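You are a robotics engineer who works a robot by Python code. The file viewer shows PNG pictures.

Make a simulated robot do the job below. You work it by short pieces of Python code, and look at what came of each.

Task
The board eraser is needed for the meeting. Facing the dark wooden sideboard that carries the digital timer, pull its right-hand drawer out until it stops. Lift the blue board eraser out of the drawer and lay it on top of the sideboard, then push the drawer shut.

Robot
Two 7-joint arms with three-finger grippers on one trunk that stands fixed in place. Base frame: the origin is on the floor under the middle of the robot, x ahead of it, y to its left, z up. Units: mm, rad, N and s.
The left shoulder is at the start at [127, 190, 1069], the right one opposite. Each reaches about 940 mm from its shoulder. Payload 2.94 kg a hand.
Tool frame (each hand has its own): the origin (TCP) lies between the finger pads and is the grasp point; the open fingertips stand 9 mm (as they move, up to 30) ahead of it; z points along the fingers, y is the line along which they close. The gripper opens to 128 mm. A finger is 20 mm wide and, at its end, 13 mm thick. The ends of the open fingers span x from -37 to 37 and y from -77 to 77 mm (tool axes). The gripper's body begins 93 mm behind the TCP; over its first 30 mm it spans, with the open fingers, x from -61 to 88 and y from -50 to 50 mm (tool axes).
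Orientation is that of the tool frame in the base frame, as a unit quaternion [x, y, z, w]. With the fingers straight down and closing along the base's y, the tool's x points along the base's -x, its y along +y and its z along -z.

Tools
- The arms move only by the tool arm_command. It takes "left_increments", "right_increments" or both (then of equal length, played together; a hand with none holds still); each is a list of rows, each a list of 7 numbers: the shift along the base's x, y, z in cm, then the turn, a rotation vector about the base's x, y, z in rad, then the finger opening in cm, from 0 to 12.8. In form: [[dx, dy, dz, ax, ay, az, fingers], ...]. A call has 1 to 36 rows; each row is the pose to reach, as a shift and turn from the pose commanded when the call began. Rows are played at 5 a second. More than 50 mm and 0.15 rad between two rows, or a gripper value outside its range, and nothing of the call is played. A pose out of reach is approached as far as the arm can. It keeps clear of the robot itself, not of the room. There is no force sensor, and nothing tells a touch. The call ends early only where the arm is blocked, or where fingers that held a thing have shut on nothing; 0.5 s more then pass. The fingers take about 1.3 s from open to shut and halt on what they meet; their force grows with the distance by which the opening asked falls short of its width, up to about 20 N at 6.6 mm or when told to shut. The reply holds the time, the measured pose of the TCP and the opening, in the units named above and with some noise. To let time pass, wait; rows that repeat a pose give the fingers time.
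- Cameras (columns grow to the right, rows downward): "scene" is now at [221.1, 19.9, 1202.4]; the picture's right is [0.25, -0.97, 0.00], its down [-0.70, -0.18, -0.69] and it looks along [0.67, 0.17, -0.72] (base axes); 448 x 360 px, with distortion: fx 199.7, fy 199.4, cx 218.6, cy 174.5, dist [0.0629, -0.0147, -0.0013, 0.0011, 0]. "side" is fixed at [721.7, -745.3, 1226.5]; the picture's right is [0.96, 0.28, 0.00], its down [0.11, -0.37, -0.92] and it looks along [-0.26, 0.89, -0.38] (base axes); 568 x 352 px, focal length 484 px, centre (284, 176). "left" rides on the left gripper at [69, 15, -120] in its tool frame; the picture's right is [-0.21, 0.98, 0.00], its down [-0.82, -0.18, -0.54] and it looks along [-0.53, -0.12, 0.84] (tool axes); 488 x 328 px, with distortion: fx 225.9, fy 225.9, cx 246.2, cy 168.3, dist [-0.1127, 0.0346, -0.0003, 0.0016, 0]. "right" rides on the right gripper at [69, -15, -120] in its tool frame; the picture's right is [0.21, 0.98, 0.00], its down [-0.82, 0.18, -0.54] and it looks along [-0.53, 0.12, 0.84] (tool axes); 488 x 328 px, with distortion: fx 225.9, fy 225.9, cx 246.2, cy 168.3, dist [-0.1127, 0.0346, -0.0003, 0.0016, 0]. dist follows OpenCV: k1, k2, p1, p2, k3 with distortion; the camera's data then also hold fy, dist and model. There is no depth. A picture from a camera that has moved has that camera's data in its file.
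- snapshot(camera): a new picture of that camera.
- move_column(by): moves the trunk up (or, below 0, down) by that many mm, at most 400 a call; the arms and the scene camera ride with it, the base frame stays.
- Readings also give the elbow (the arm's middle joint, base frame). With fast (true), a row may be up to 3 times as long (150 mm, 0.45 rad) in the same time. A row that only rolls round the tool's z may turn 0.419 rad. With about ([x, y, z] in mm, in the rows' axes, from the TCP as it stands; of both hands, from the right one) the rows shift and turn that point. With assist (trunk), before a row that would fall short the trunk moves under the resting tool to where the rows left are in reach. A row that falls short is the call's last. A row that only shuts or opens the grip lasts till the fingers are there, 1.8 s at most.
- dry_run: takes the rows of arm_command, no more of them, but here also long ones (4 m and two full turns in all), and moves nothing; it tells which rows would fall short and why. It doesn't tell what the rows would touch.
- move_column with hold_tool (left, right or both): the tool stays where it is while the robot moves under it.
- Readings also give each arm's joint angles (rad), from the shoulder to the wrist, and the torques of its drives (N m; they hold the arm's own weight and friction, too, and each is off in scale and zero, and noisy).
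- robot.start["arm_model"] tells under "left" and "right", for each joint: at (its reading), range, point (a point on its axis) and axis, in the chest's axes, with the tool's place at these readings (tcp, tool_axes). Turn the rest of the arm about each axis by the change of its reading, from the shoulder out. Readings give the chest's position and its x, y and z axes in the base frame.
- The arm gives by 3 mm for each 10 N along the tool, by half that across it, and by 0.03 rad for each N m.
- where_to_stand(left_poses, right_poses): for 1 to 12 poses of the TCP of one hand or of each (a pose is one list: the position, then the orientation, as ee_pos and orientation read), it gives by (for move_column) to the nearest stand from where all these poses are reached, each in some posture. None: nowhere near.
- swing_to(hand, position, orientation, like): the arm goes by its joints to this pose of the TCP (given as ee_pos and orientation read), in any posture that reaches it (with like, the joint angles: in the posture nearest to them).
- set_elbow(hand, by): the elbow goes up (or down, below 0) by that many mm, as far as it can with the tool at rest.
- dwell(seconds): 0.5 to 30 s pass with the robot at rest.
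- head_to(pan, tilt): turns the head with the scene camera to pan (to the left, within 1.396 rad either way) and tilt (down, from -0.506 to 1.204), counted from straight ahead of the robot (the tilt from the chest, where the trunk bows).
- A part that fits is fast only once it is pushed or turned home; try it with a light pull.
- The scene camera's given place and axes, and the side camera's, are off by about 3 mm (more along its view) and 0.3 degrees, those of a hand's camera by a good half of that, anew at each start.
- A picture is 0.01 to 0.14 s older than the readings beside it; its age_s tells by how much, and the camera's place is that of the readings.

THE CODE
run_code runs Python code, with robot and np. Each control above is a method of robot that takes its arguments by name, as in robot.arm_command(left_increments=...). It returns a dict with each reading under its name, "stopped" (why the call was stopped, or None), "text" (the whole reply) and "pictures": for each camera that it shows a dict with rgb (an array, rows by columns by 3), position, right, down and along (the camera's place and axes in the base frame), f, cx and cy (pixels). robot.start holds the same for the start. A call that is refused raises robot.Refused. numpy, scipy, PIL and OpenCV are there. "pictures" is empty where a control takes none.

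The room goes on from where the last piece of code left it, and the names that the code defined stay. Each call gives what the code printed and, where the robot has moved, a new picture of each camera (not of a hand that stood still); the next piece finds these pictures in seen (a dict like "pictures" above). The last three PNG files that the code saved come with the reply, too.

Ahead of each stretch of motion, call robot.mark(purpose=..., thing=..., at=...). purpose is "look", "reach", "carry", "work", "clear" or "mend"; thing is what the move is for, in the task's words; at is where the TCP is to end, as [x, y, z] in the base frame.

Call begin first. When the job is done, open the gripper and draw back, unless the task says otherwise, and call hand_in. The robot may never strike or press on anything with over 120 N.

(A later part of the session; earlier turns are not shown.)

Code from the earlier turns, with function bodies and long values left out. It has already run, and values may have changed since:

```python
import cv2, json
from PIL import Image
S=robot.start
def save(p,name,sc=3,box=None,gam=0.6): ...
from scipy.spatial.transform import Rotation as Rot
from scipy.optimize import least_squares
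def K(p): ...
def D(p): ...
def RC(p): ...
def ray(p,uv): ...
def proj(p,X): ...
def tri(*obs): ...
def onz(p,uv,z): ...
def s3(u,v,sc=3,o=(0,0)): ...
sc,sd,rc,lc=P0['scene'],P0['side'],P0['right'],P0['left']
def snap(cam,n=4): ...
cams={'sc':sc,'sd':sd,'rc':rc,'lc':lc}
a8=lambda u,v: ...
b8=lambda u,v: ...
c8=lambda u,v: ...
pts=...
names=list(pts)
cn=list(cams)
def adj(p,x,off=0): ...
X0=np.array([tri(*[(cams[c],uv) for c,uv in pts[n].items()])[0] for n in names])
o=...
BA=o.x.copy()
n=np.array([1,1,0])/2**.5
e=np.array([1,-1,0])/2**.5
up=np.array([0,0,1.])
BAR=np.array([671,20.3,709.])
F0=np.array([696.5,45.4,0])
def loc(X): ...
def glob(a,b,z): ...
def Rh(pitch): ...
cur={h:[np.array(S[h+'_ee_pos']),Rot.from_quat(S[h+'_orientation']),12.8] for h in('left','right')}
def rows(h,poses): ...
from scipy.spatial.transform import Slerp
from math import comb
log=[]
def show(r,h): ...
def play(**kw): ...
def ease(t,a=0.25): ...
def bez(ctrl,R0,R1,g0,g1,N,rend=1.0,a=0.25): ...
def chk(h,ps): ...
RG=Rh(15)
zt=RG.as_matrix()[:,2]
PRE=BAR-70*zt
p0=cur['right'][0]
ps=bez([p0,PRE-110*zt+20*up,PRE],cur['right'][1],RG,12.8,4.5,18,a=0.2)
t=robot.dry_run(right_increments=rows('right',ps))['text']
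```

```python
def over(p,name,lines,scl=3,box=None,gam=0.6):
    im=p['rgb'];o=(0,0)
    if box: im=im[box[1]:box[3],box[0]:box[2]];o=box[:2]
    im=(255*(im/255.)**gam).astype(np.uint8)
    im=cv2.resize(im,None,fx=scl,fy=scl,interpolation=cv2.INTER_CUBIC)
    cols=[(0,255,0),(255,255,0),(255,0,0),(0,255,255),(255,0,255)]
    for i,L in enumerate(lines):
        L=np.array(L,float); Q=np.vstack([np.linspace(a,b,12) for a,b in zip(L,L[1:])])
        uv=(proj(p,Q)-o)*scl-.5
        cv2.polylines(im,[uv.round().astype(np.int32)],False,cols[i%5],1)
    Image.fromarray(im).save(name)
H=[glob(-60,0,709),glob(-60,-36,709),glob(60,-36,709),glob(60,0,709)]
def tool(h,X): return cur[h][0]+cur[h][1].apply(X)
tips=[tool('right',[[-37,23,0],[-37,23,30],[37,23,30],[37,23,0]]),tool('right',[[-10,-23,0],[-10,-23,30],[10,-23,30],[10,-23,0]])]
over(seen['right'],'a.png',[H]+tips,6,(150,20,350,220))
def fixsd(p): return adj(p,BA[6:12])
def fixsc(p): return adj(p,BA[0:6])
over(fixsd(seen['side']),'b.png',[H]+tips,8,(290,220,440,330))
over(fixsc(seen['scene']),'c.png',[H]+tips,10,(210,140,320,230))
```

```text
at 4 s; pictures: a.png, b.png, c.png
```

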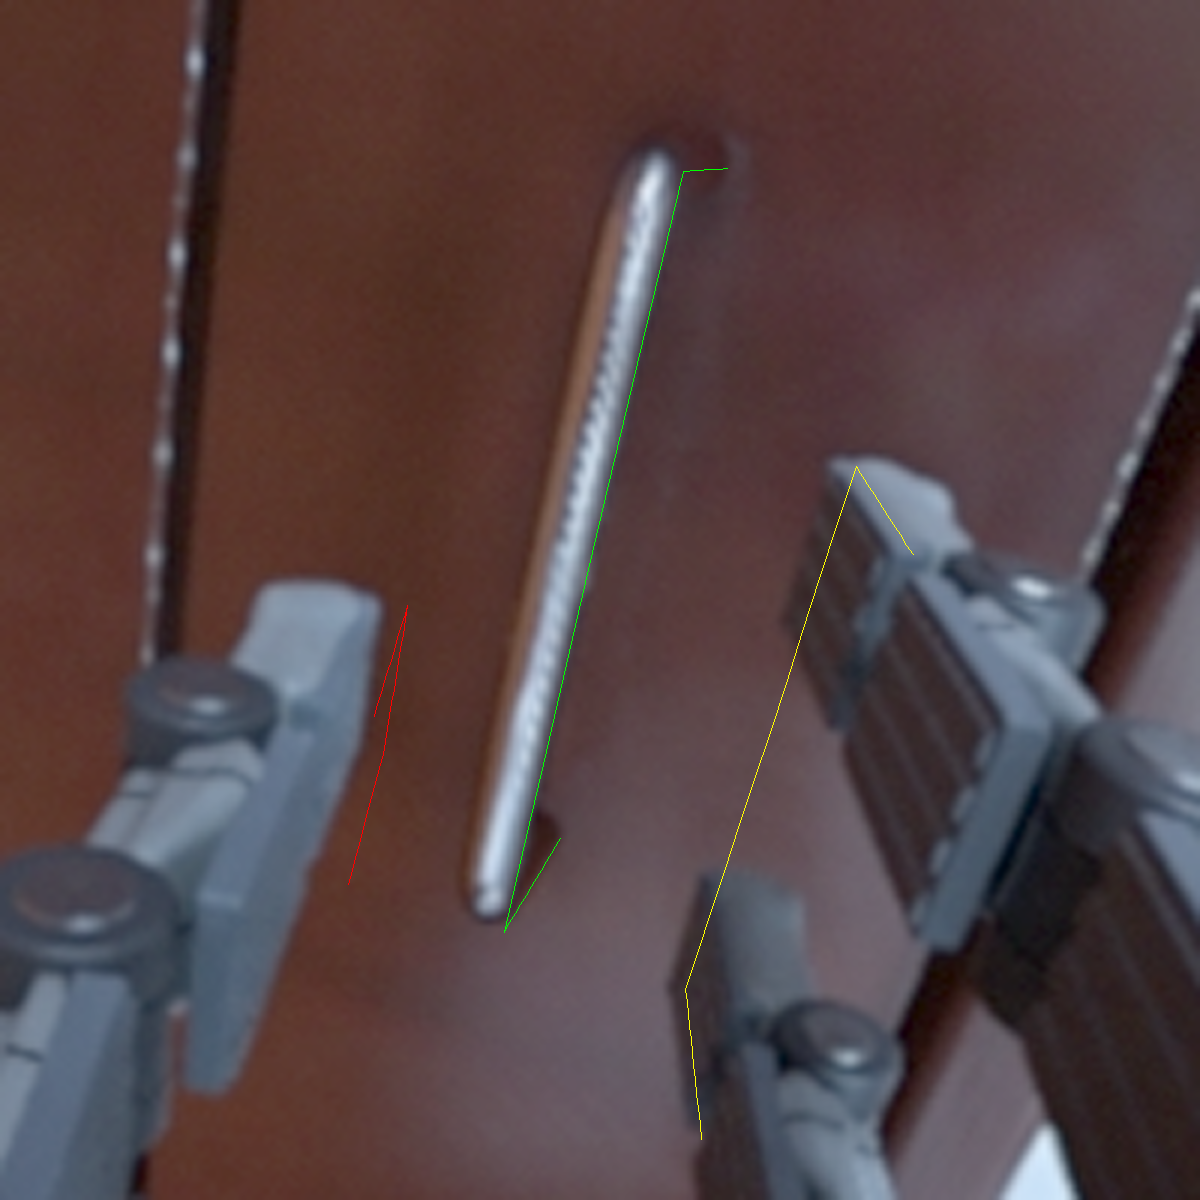

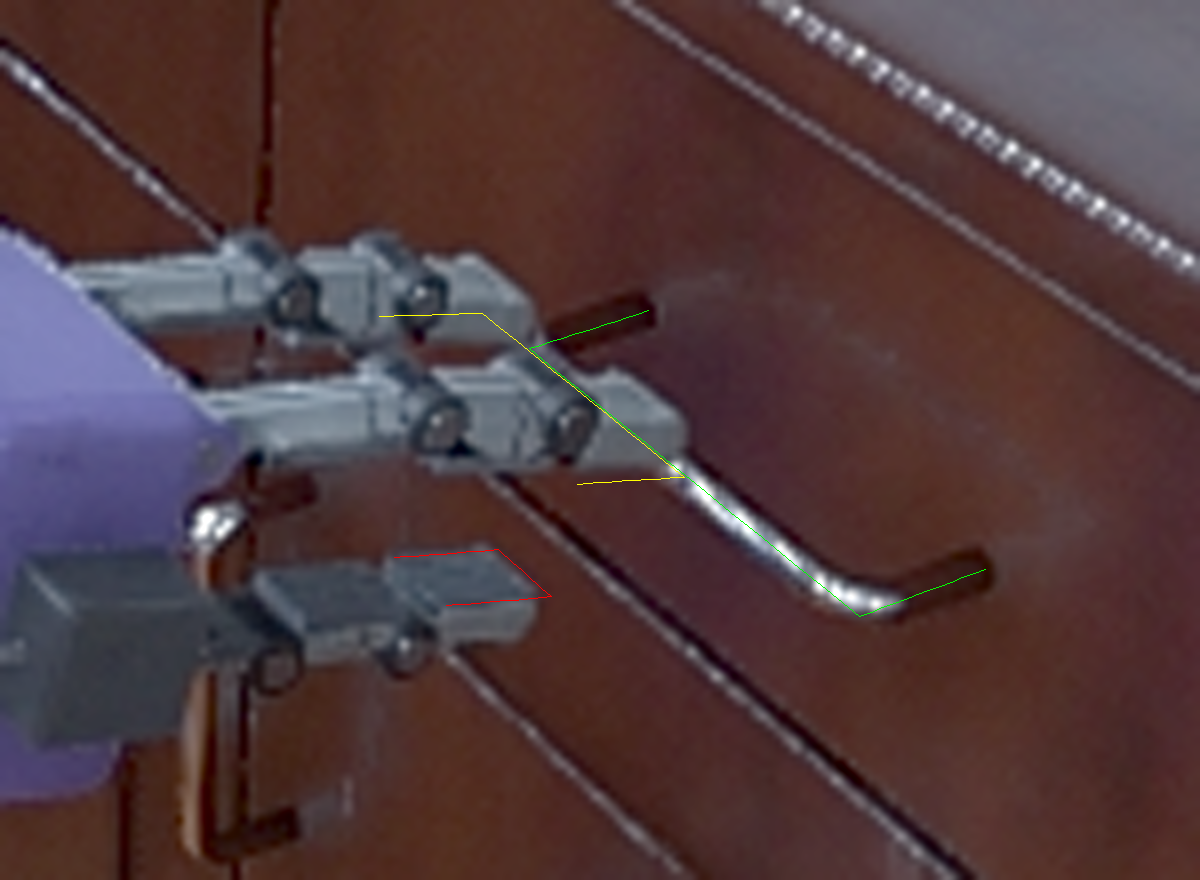

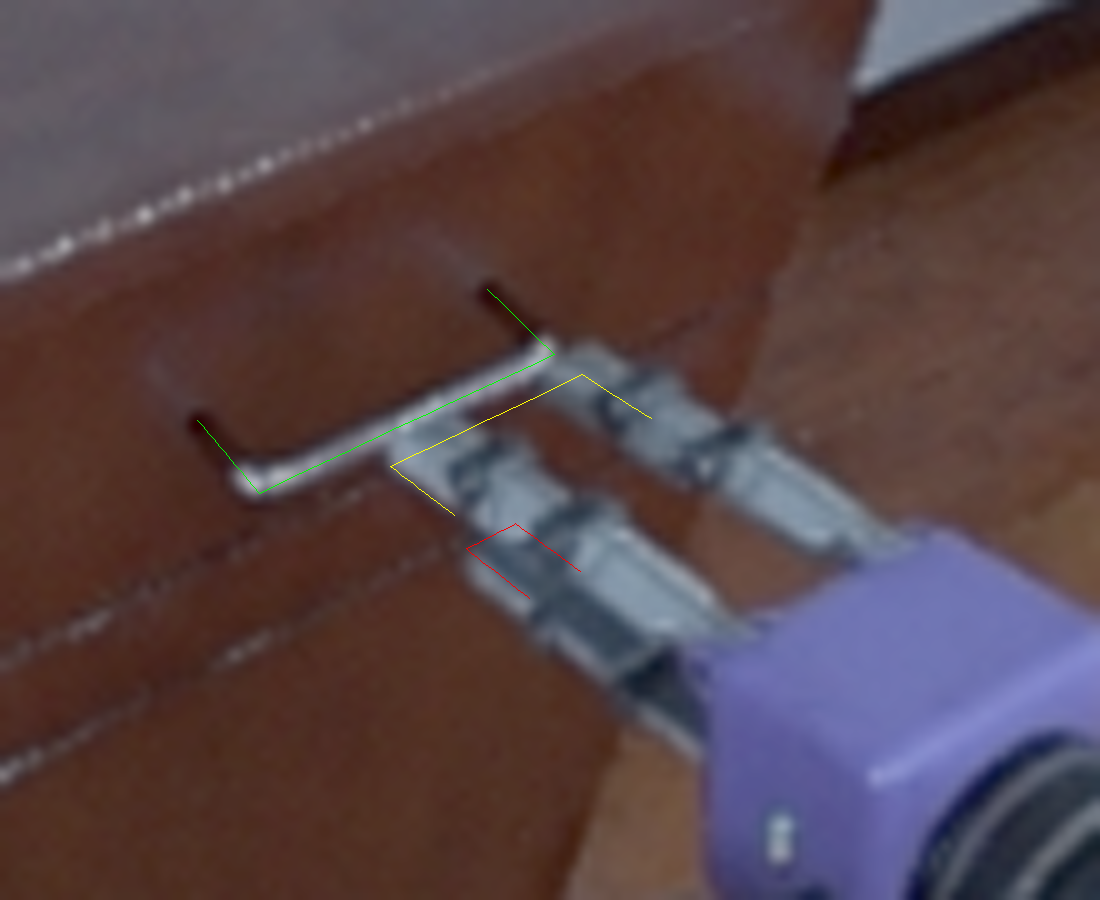

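```python
BAR=np.array([671,20.6,706.8]); G=BAR-8*zt
ps=bez([cur['right'][0],G],RG,RG,4.5,3.0,5)+[(G,RG,0)]
r=play(right=ps)
pr=snap('right',2); pd_=snap('side',2)
save(pr,'a.png',5,(150,0,370,260)); over(fixsd(pd_),'b.png',[H],8,(290,220,440,330))
grip_ref=pr
```

```text
time_s 6.5
stopped None
right_ee_pos [665.5, 14.1, 710.3]
right_orientation [0.302, 0.732, 0.564, 0.234]
right_grip_width 9.0
right_joint angles [0.901, 0.721, -0.559, 1.799, -2.545, 0.321, -1.471]
right_joint torques [12.74, 6.49, 7.43, 6.82, -0.06, -0.83, -0.03]
right_elbow [258.2, -378.4, 778.0]
chest position [78.4, 0.4, 1070.1]
cmd [665.5  15.1 708.9]
at 6 s; pictures: scene, right, side, a.png, b.png
```

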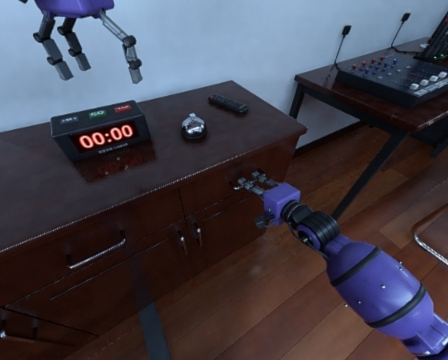

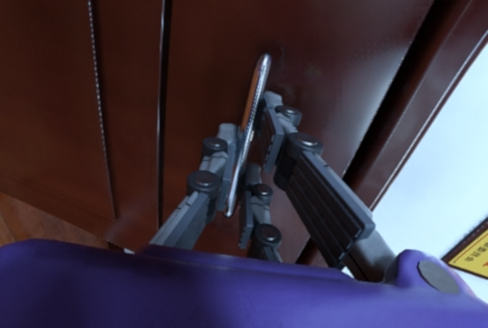

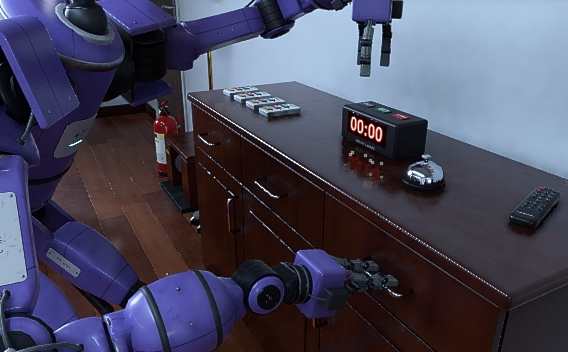

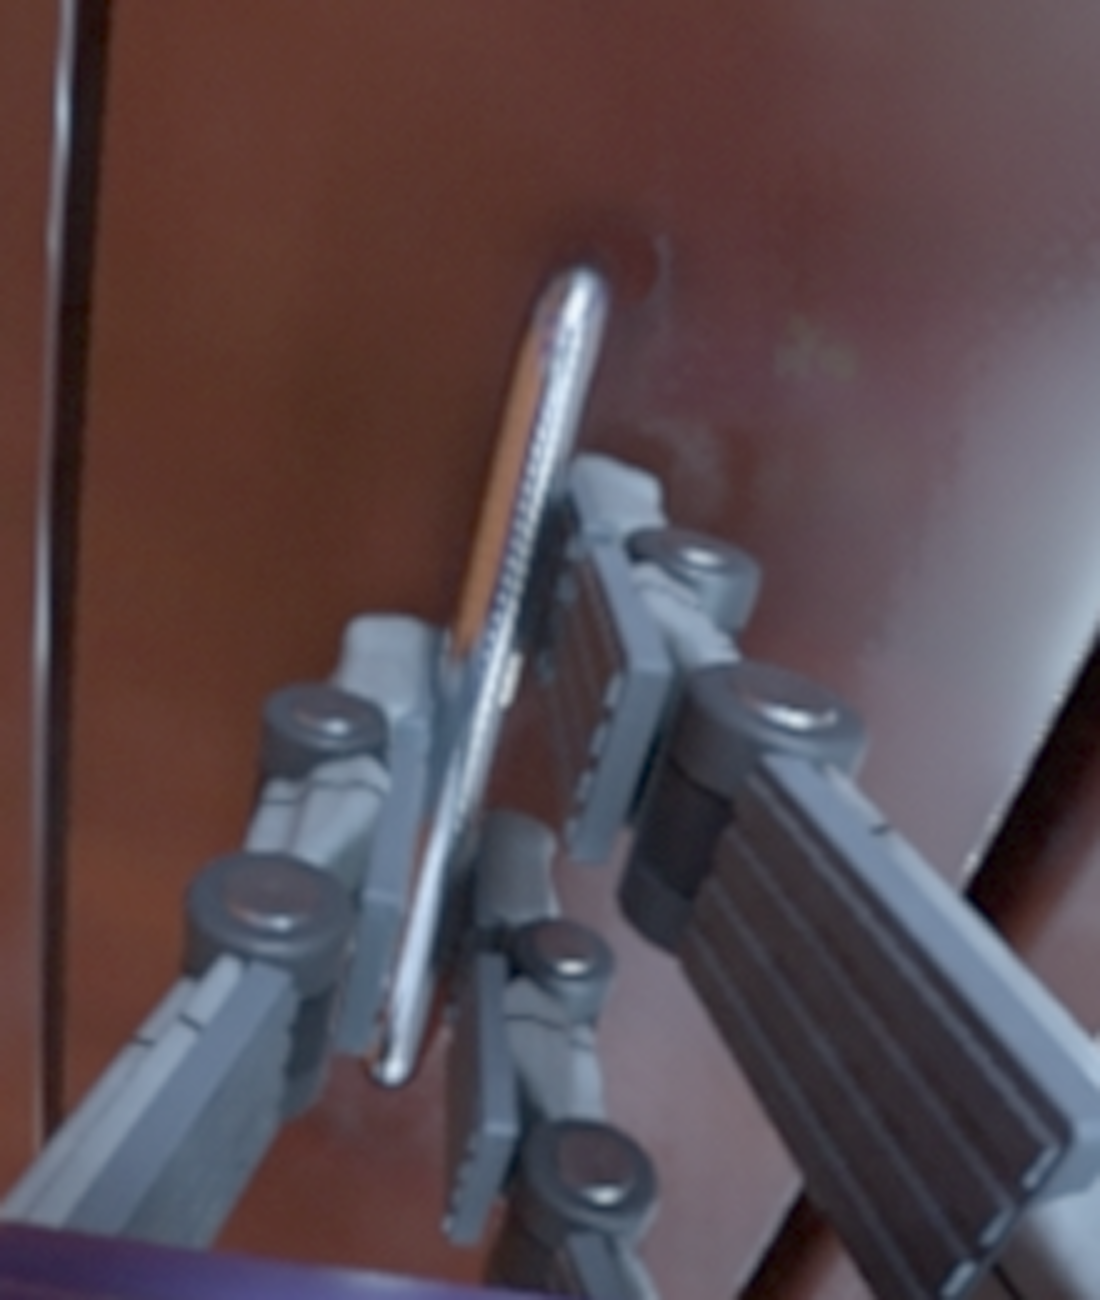

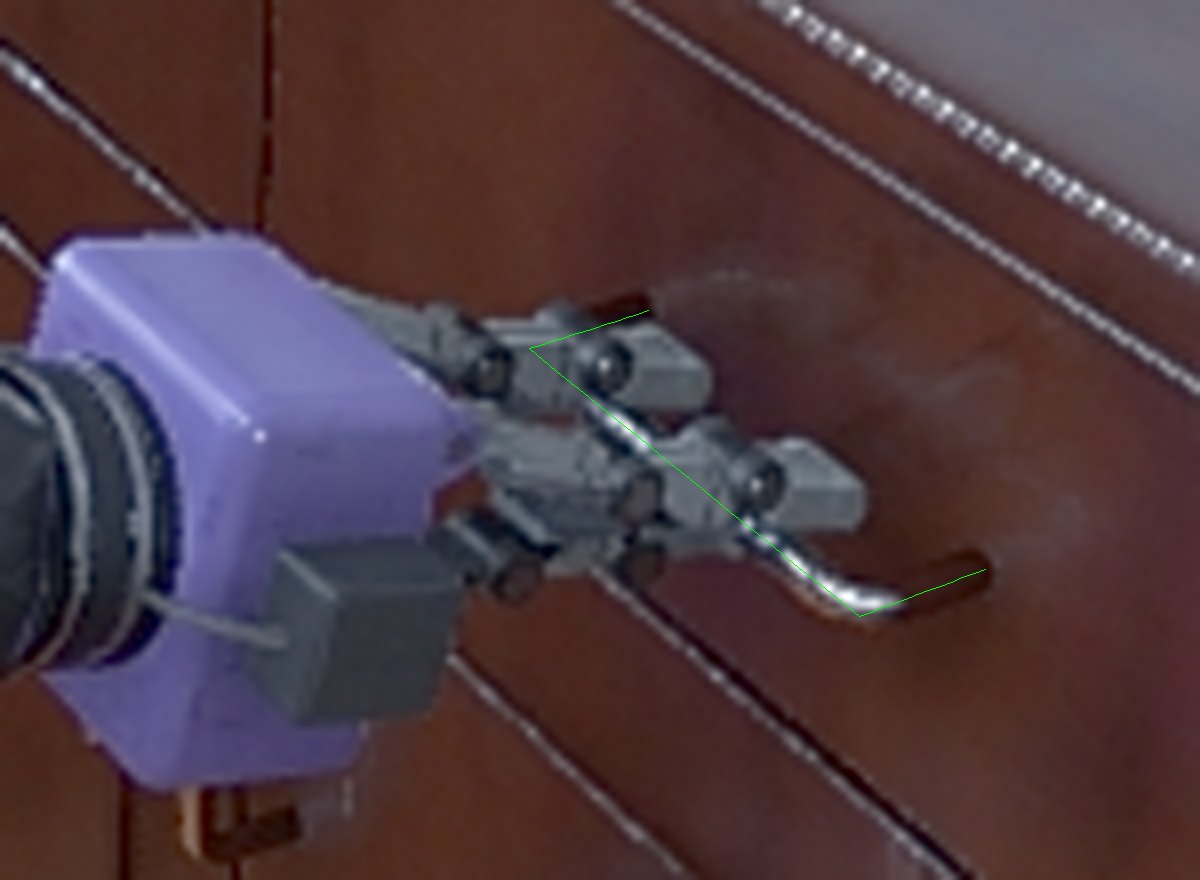

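```python
def fk(h,q,r):
    m=S['arm_model'][h]; R=np.eye(3);t=np.zeros(3);P=[];A=[]
    for i in range(7):
        p=R@np.array(m['point'][i])+t;a=R@np.array(m['axis'][i]);P.append(p);A.append(a)
        Ri=Rot.from_rotvec(a*(q[i]-m['at'][i])).as_matrix(); R=Ri@R;t=Ri@(t-p)+p
    C=np.array(r['chest axes']).T;c=np.array(r['chest position'])
    return C@(R@np.array(m['tcp'])+t)+c,C@R@np.array(m['tool_axes']).T,np.array(P)@C.T+c,np.array(A)@C.T
def Jn(h,r):
    T,R,P,A=fk(h,r[h+'_joint angles'],r); return np.cross(A,T-P)/1000
print((Jn('right',r)@n).round(3))
G=G+0.7*up
robot.mark(purpose='work',thing='right-hand drawer',at=list(G-300*n))
ps=bez([cur['right'][0],G-190*n],RG,RG,0,0,12)
r=play(right=ps); print('err',loc(r['right_ee_pos'])-loc(cur['right'][0])); print((Jn('right',r)@n).round(3))
pr=snap('right',2)
save(pr,'a.png',5,(150,0,370,260)); save(snap('scene',2),'b.png',6,(130,90,340,260)); save(snap('side',2),'c.png',4,(200,150,568,352))
```

```text
[ 0.351 -0.232  0.034  0.055 -0.002 -0.061  0.   ]
time_s 9.1
stopped None
right_ee_pos [531.5, -118.8, 710.5]
right_orientation [0.302, 0.732, 0.564, 0.234]
right_grip_width 9.0
right_joint angles [0.419, 1.059, -0.384, 2.117, -2.417, 0.093, -1.532]
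right_joint torques [5.17, 10.62, 7.08, 6.67, 0.13, -0.9, -0.03]
right_elbow [121.4, -498.7, 849.1]
chest position [79.0, -0.5, 1071.2]
cmd [ 531.2 -119.2  709.6]
err [-0.1  0.5  0.9]
[ 0.352 -0.153  0.077  0.115 -0.    -0.062  0.   ]
at 9 s; pictures: scene, right, side, a.png, b.png, c.png
```

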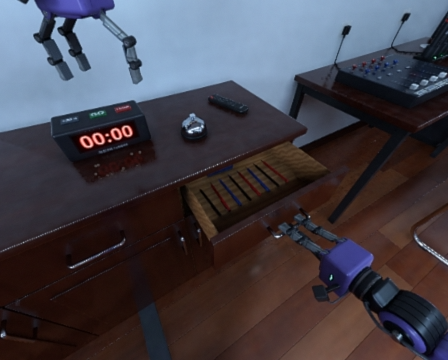

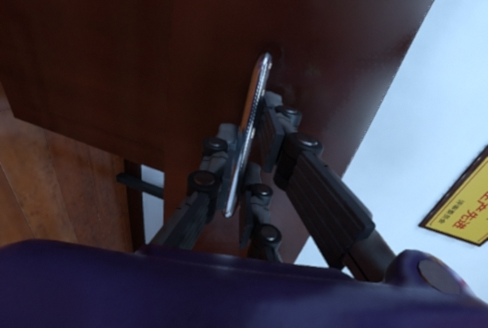

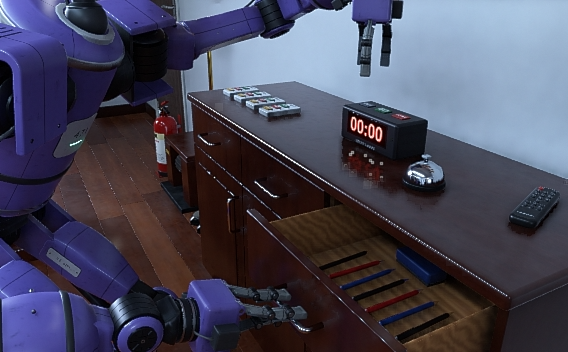

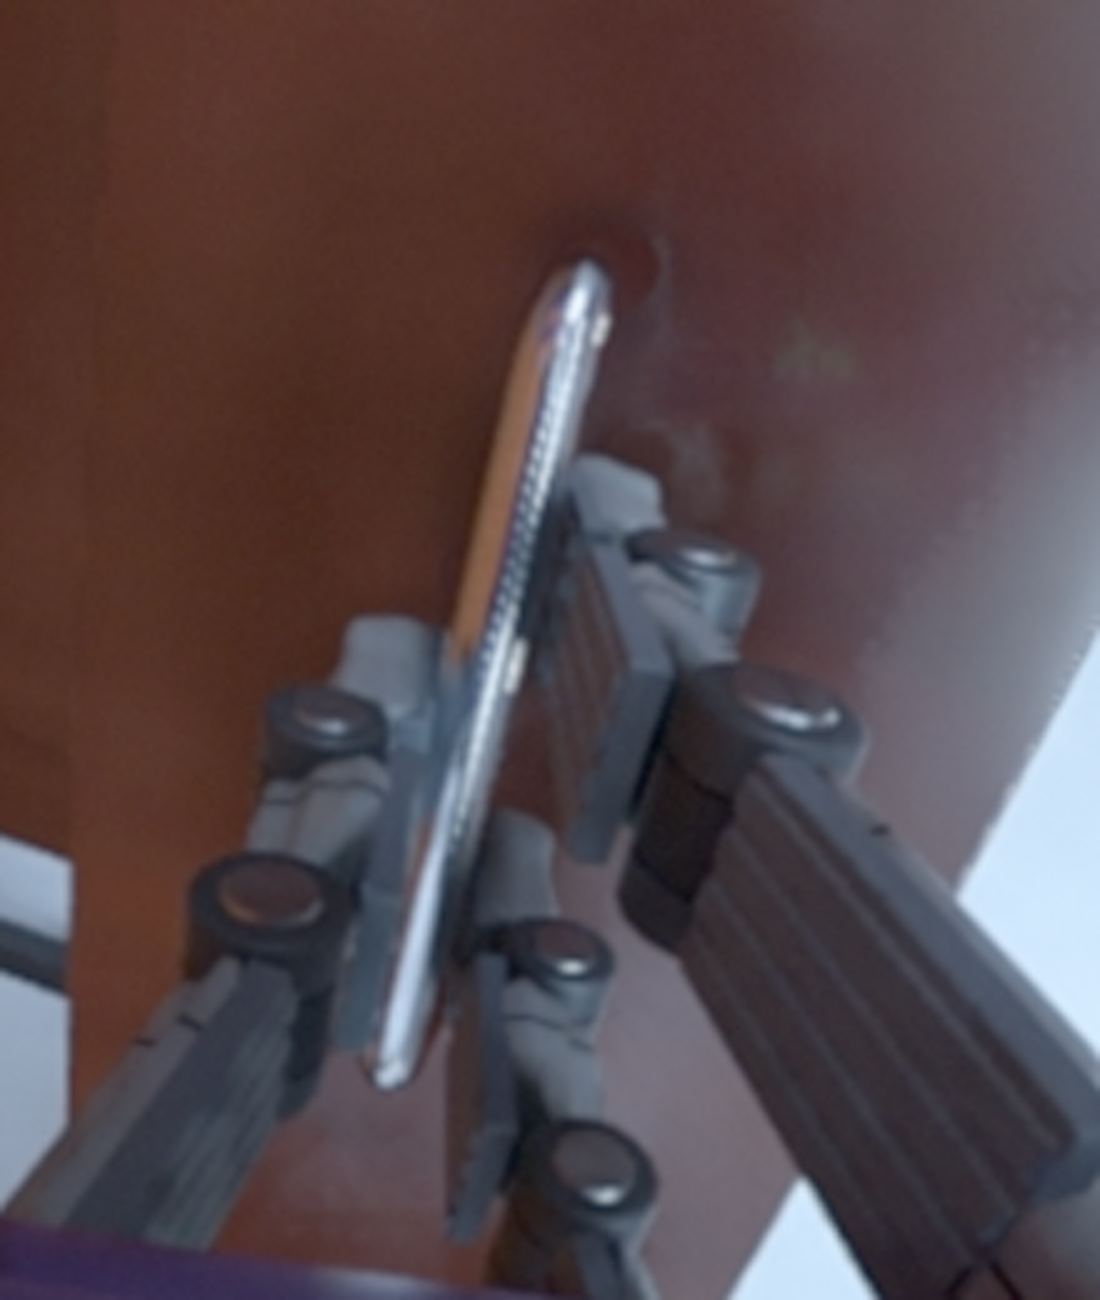

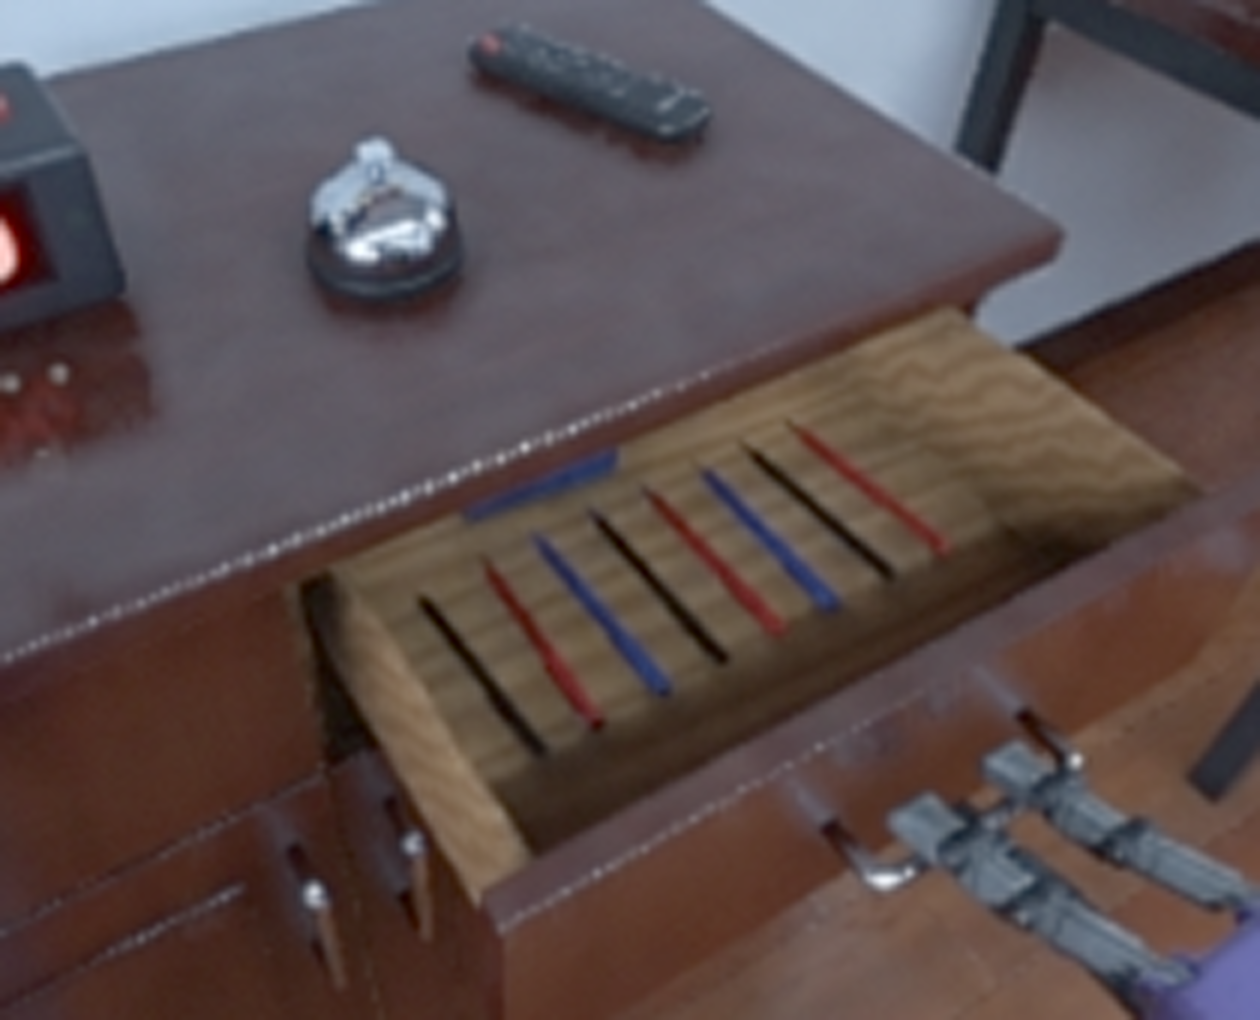

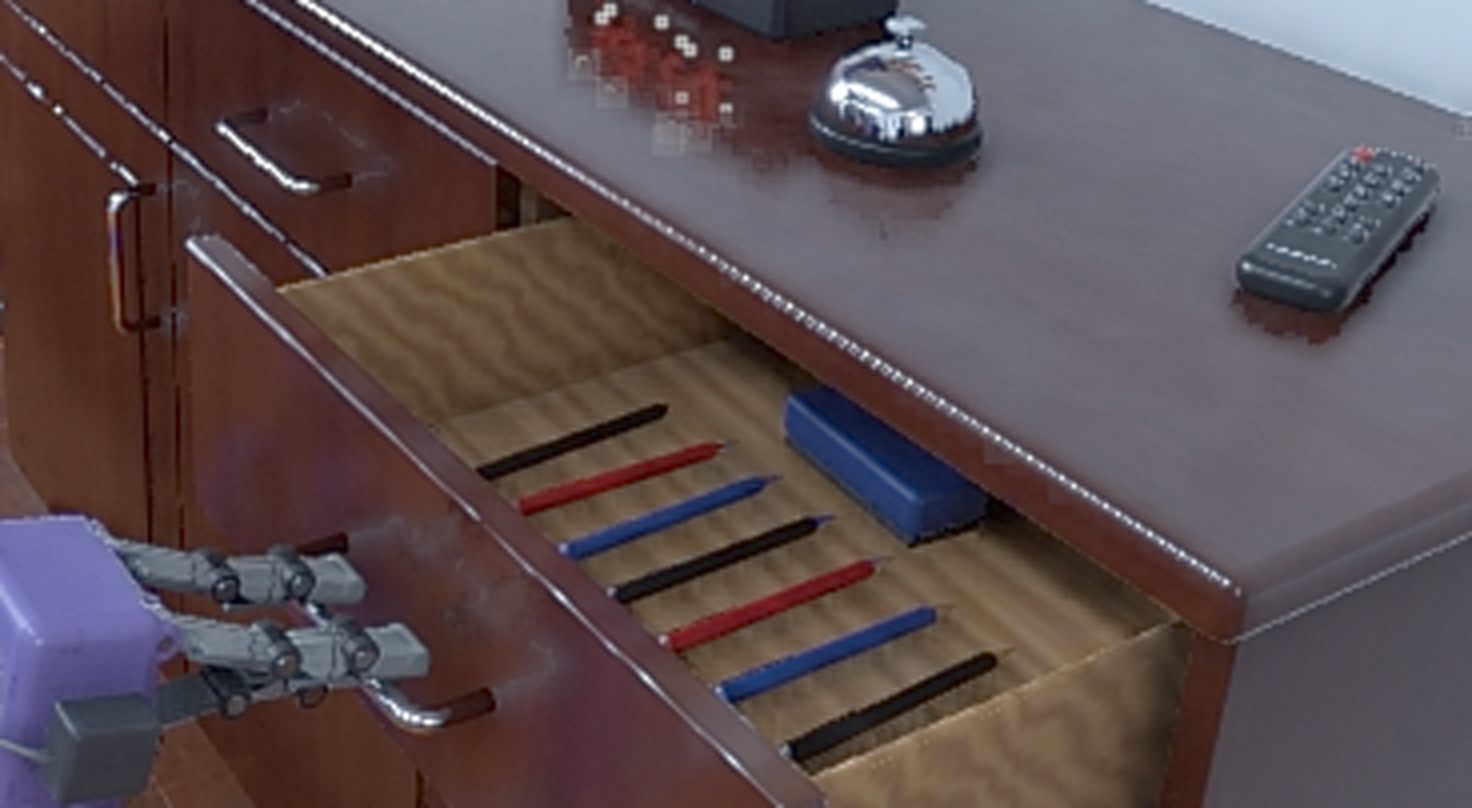

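```python
def fixsd(p): return adj(p,BA[6:12],.5)
def fixsc(p): return adj(p,BA[0:6],.5)
A=fixsc(seen['scene']);B=fixsd(seen['side'])
a=lambda u,v:s3(u,v,6,(130,90)); b=lambda u,v:s3(u,v,4,(200,150))
for nm,ua,ub in[('pen1',(421,597),(668,409)),('pen2',(487,563),(724,447)),('pen3',(536,537),(766,481)),('pen4',(593,513),(817,522)),('pen5',(649,492),(875,566)),('pen6',(703,470),(935,614)),('er',(619,470),(914,545))]:
    X,rs=tri((A,a(*ua)),(B,b(*ub)));print(nm,loc(X),rs)
for uv in[(914,545),(785,441),(985,522),(730,338),(440,422)]: print(loc(onz(B,b(*uv),645)))
```

```text
pen1 [-142.8   57.4  662. ] [array([-0. , -0.1]), array([-0.1,  0.1])]
pen2 [-97.4  60.  662.6] [array([-0., -0.]), array([-0.,  0.])]
pen3 [-62.5  60.8 662.9] [array([0.1, 0.4]), array([ 0.6, -0.5])]
pen4 [-22.1  59.8 662.9] [array([0.1, 0.5]), array([ 0.7, -0.7])]
pen5 [ 19.   59.  662.1] [array([0.1, 0.2]), array([ 0.4, -0.3])]
pen6 [ 60.   57.9 662. ] [array([0.1, 0.2]), array([ 0.4, -0.4])]
er [ 14.8  87.3 661.2] [array([-0., -0.]), array([-0.1,  0.1])]
[ -1.4 105.6 645. ]
[-107.4  112.3  645. ]
[  1.  152.2 645. ]
[-212.3  159.2  645. ]
[-214.4  -45.1  645. ]
at 9 s; pictures: none, as the robot has not moved
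```

```python
robot.mark(purpose='work',thing='right-hand drawer',at=list(G-390*n))
ps=bez([cur['right'][0],G-330*n],RG,RG,0,0,10)
print(robot.dry_run(right_increments=rows('right',ps))['text'])
r=play(right=ps); print('err',loc(r['right_ee_pos'])-loc(cur['right'][0])); print((Jn('right',r)@n).round(3))
pr=snap('right',2);A=fixsc(snap('scene',3));B=fixsd(snap('side',3))
save(pr,'a.png',5,(150,0,370,260)); save(A,'b.png',6,(160,110,400,310)); save(B,'c.png',4,(150,150,568,352))
```

```text
every row is in reach
time_s 11.5
stopped None
right_ee_pos [438.0, -213.6, 713.8]
right_orientation [0.3, 0.73, 0.567, 0.235]
right_grip_width 10.1
right_joint angles [-0.016, 1.335, -0.243, 2.166, -2.396, -0.316, -1.515]
right_joint torques [-5.31, 11.88, 3.55, 0.6, 0.18, 0.41, -0.1]
right_elbow [60.3, -548.7, 966.3]
chest position [79.1, 0.7, 1070.8]
cmd [ 432.2 -218.2  709.6]
err [0.9 7.4 4.2]
[ 0.35  -0.046  0.157  0.195  0.001 -0.058  0.   ]
at 12 s; pictures: scene, right, side, a.png, b.png, c.png
```

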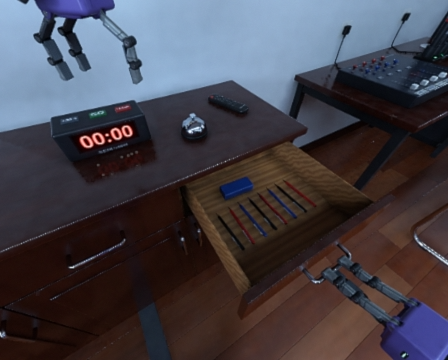

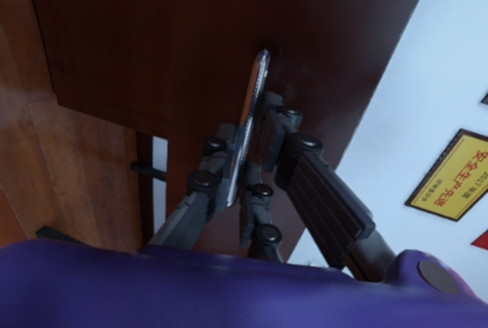

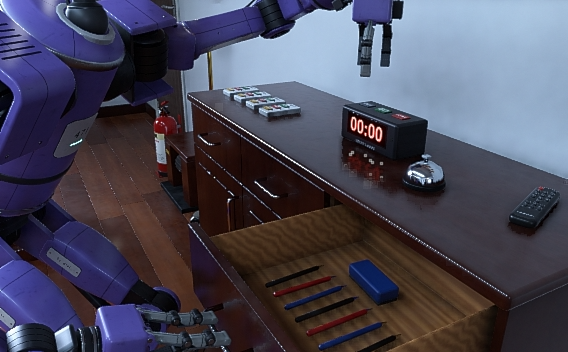

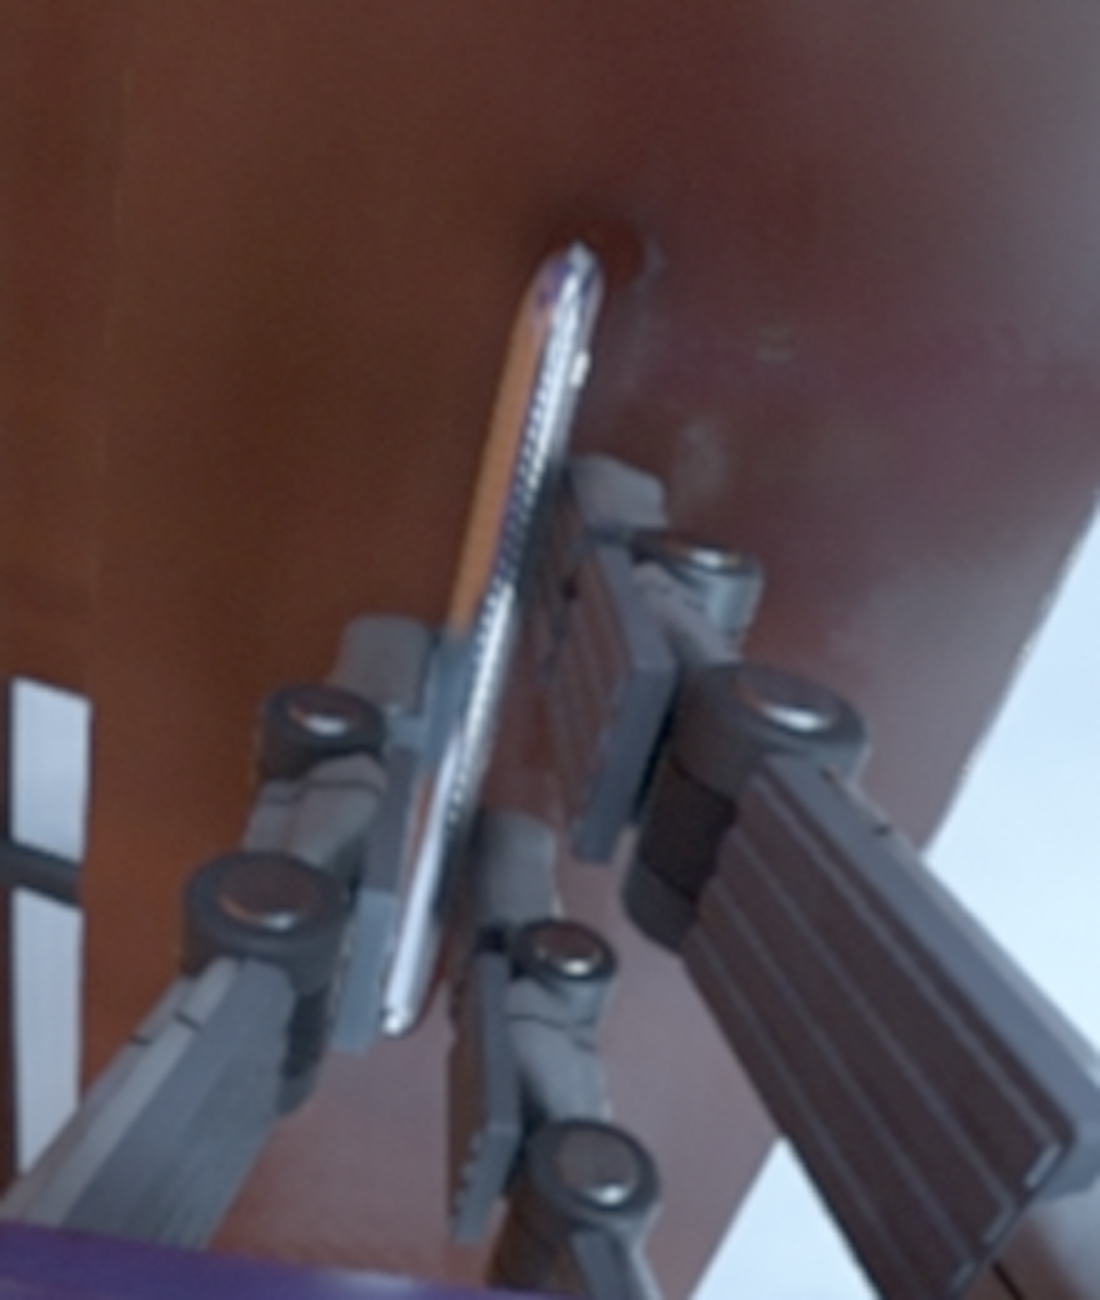

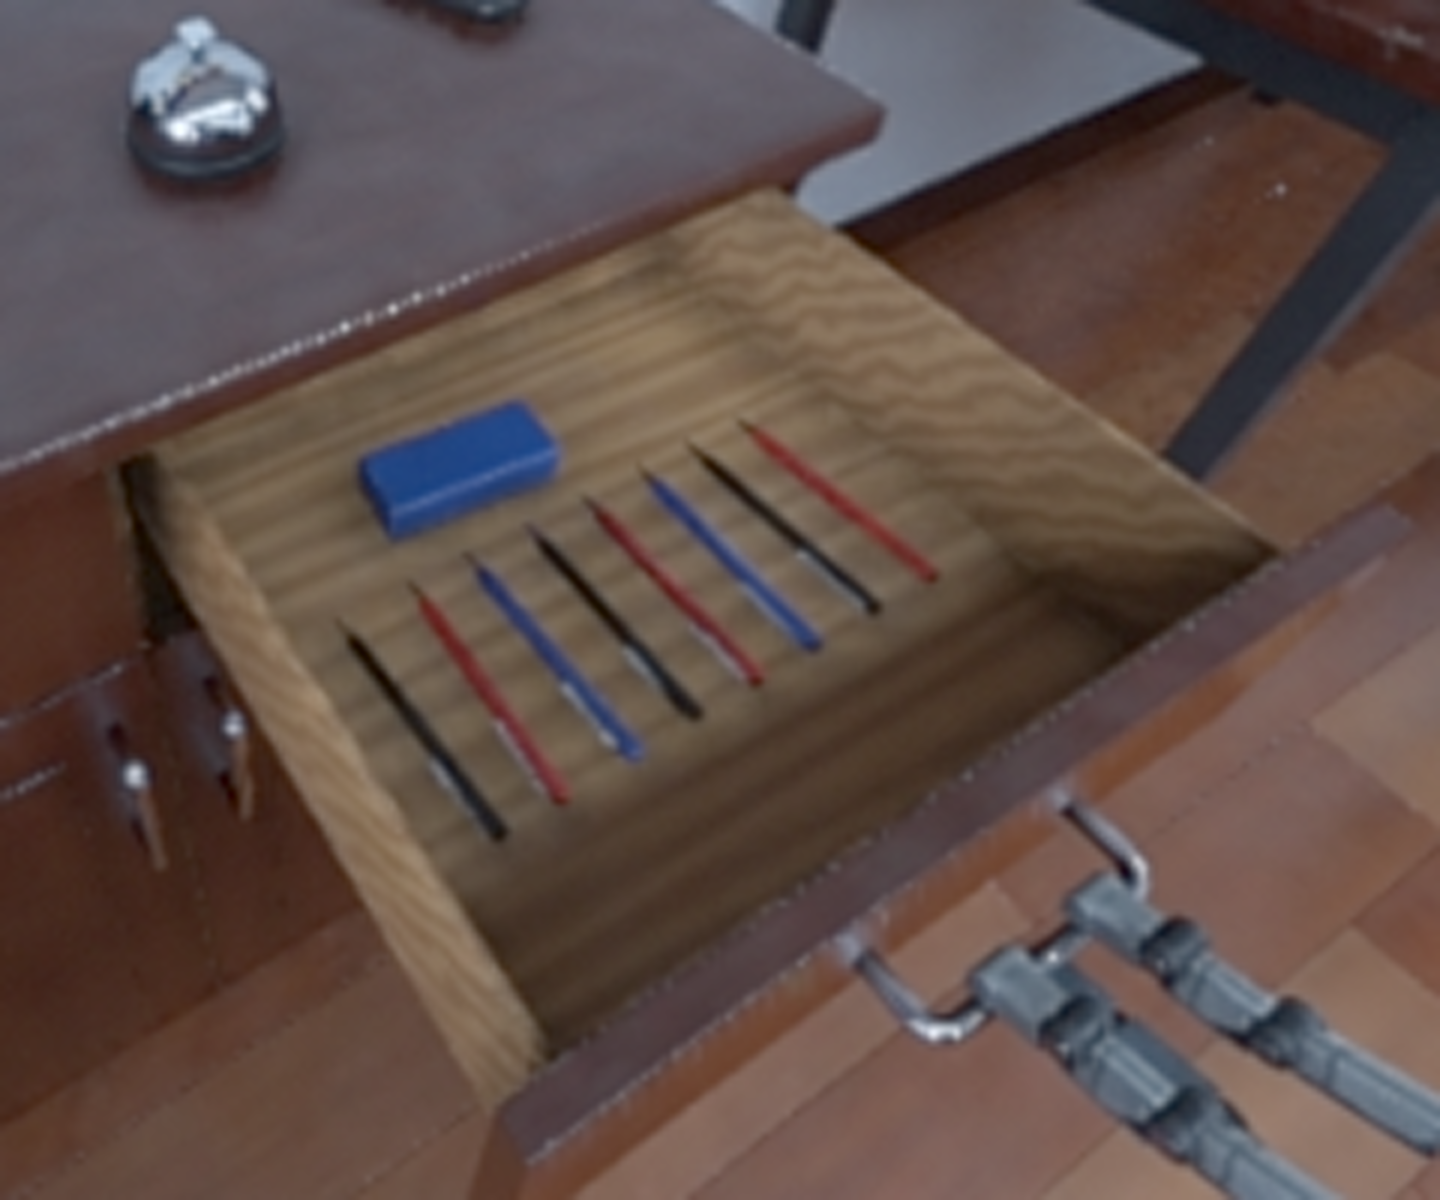

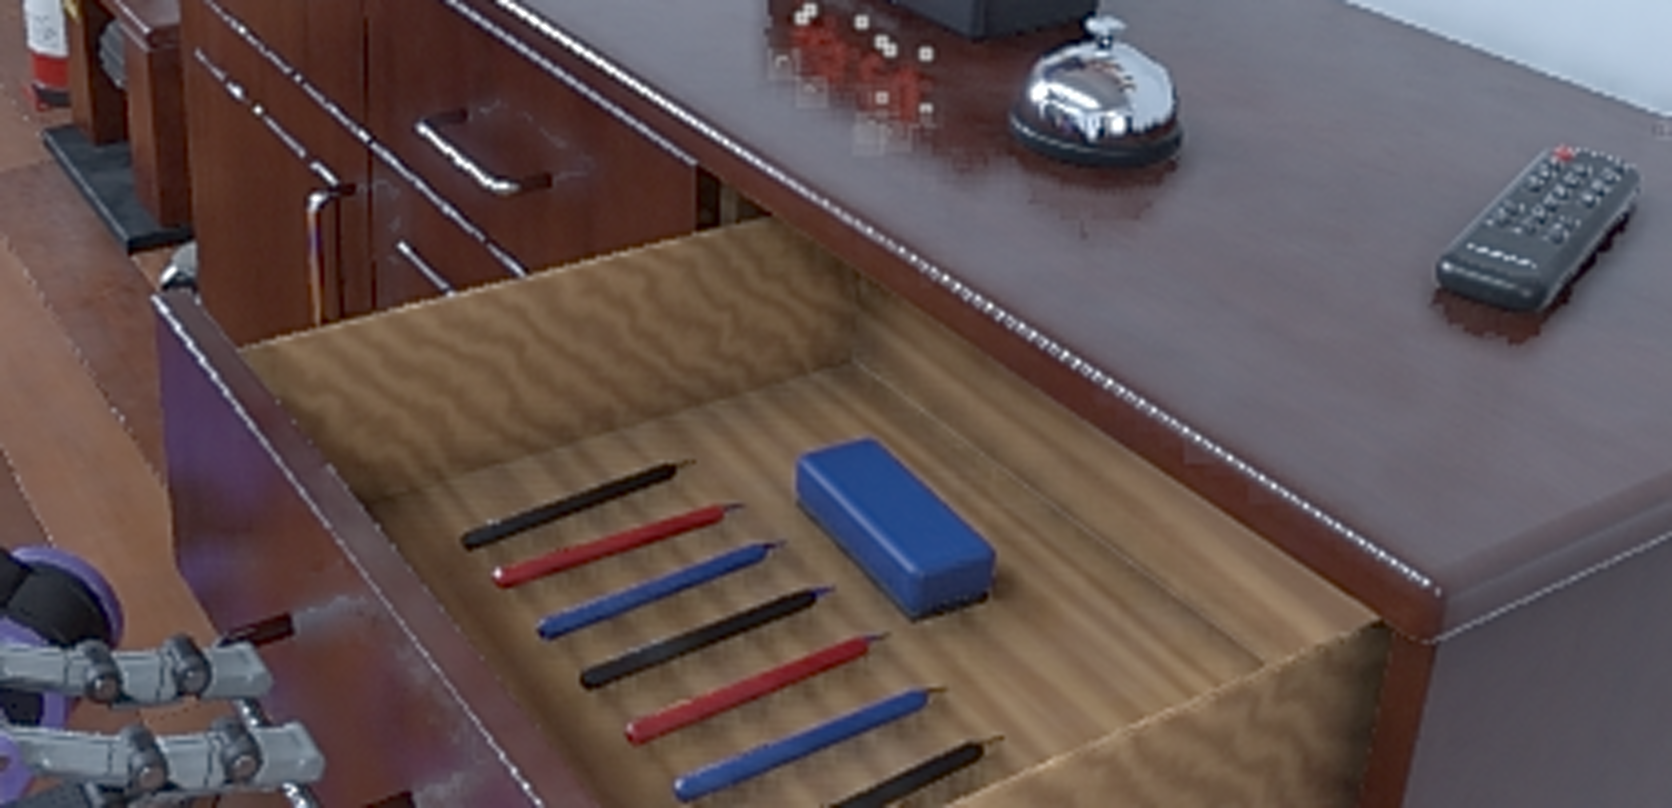

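```python
a=lambda u,v:s3(u,v,6,(160,110)); b=lambda u,v:s3(u,v,4,(150,150))
for nm,ua,ub in[('pen1',(347,631),(676,468)),('pen2',(419,596),(724,512)),('pen3',(478,566),(769,549)),('pen4',(537,537),(816,596)),('pen1e',(502,837),(465,544)),('pen4e',(698,716),(582,681)),('er',(557,474),(916,620)),('Lfoot',(858,956),(291,623)),('front TL',(530,1160),(156,298))]:
    X,rs=tri((A,a(*ua)),(B,b(*ub)));print(nm,loc(X),rs)
for uv in[(853,361),(1260,662),(916,620),(990,598)]: print(loc(onz(B,b(*uv),657)))
print('top corner',loc([864.3,-126.5,813.9]),'bell',loc([737.6,229.7,883.7]))
save(A,'a.png',16,(205,160,275,215)); save(B,'b.png',14,(335,250,415,315))
```

```text
pen1 [-143.5  -65.1  662.9] [array([0.2, 0.5]), array([ 0.6, -0.4])]
pen2 [-99.3 -64.9 662.1] [array([0.1, 0.3]), array([ 0.5, -0.3])]
pen3 [-61.2 -64.6 663. ] [array([0. , 0.1]), array([ 0.2, -0.1])]
pen4 [-21.5 -64.9 661.8] [array([0.1, 0.2]), array([ 0.3, -0.2])]
pen1e [-137.1 -192.1  661.7] [array([0.1, 0.3]), array([ 0.4, -0.2])]
pen4e [ -19.9 -192.3  662.9] [array([0.2, 0.5]), array([ 0.7, -0.4])]
er [ 15.4 -34.9 662.2] [array([0.1, 0.3]), array([ 0.4, -0.3])]
Lfoot [ -61.5 -311.7  709.1] [array([0.1, 0.3]), array([ 0.3, -0.1])]
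front TL [-227.1 -310.3  785.6] [array([0.2, 0.6]), array([ 0.4, -0.1])]
[-195.9   88.   657. ]
[108.6  86.4 657. ]
[ 10.7 -31.5 657. ]
[ 14.2   9.9 657. ]
top corner [240.2  -2.9 813.9] bell [-101.3  159.4  883.7]
at 12 s; pictures: a.png, b.png
```

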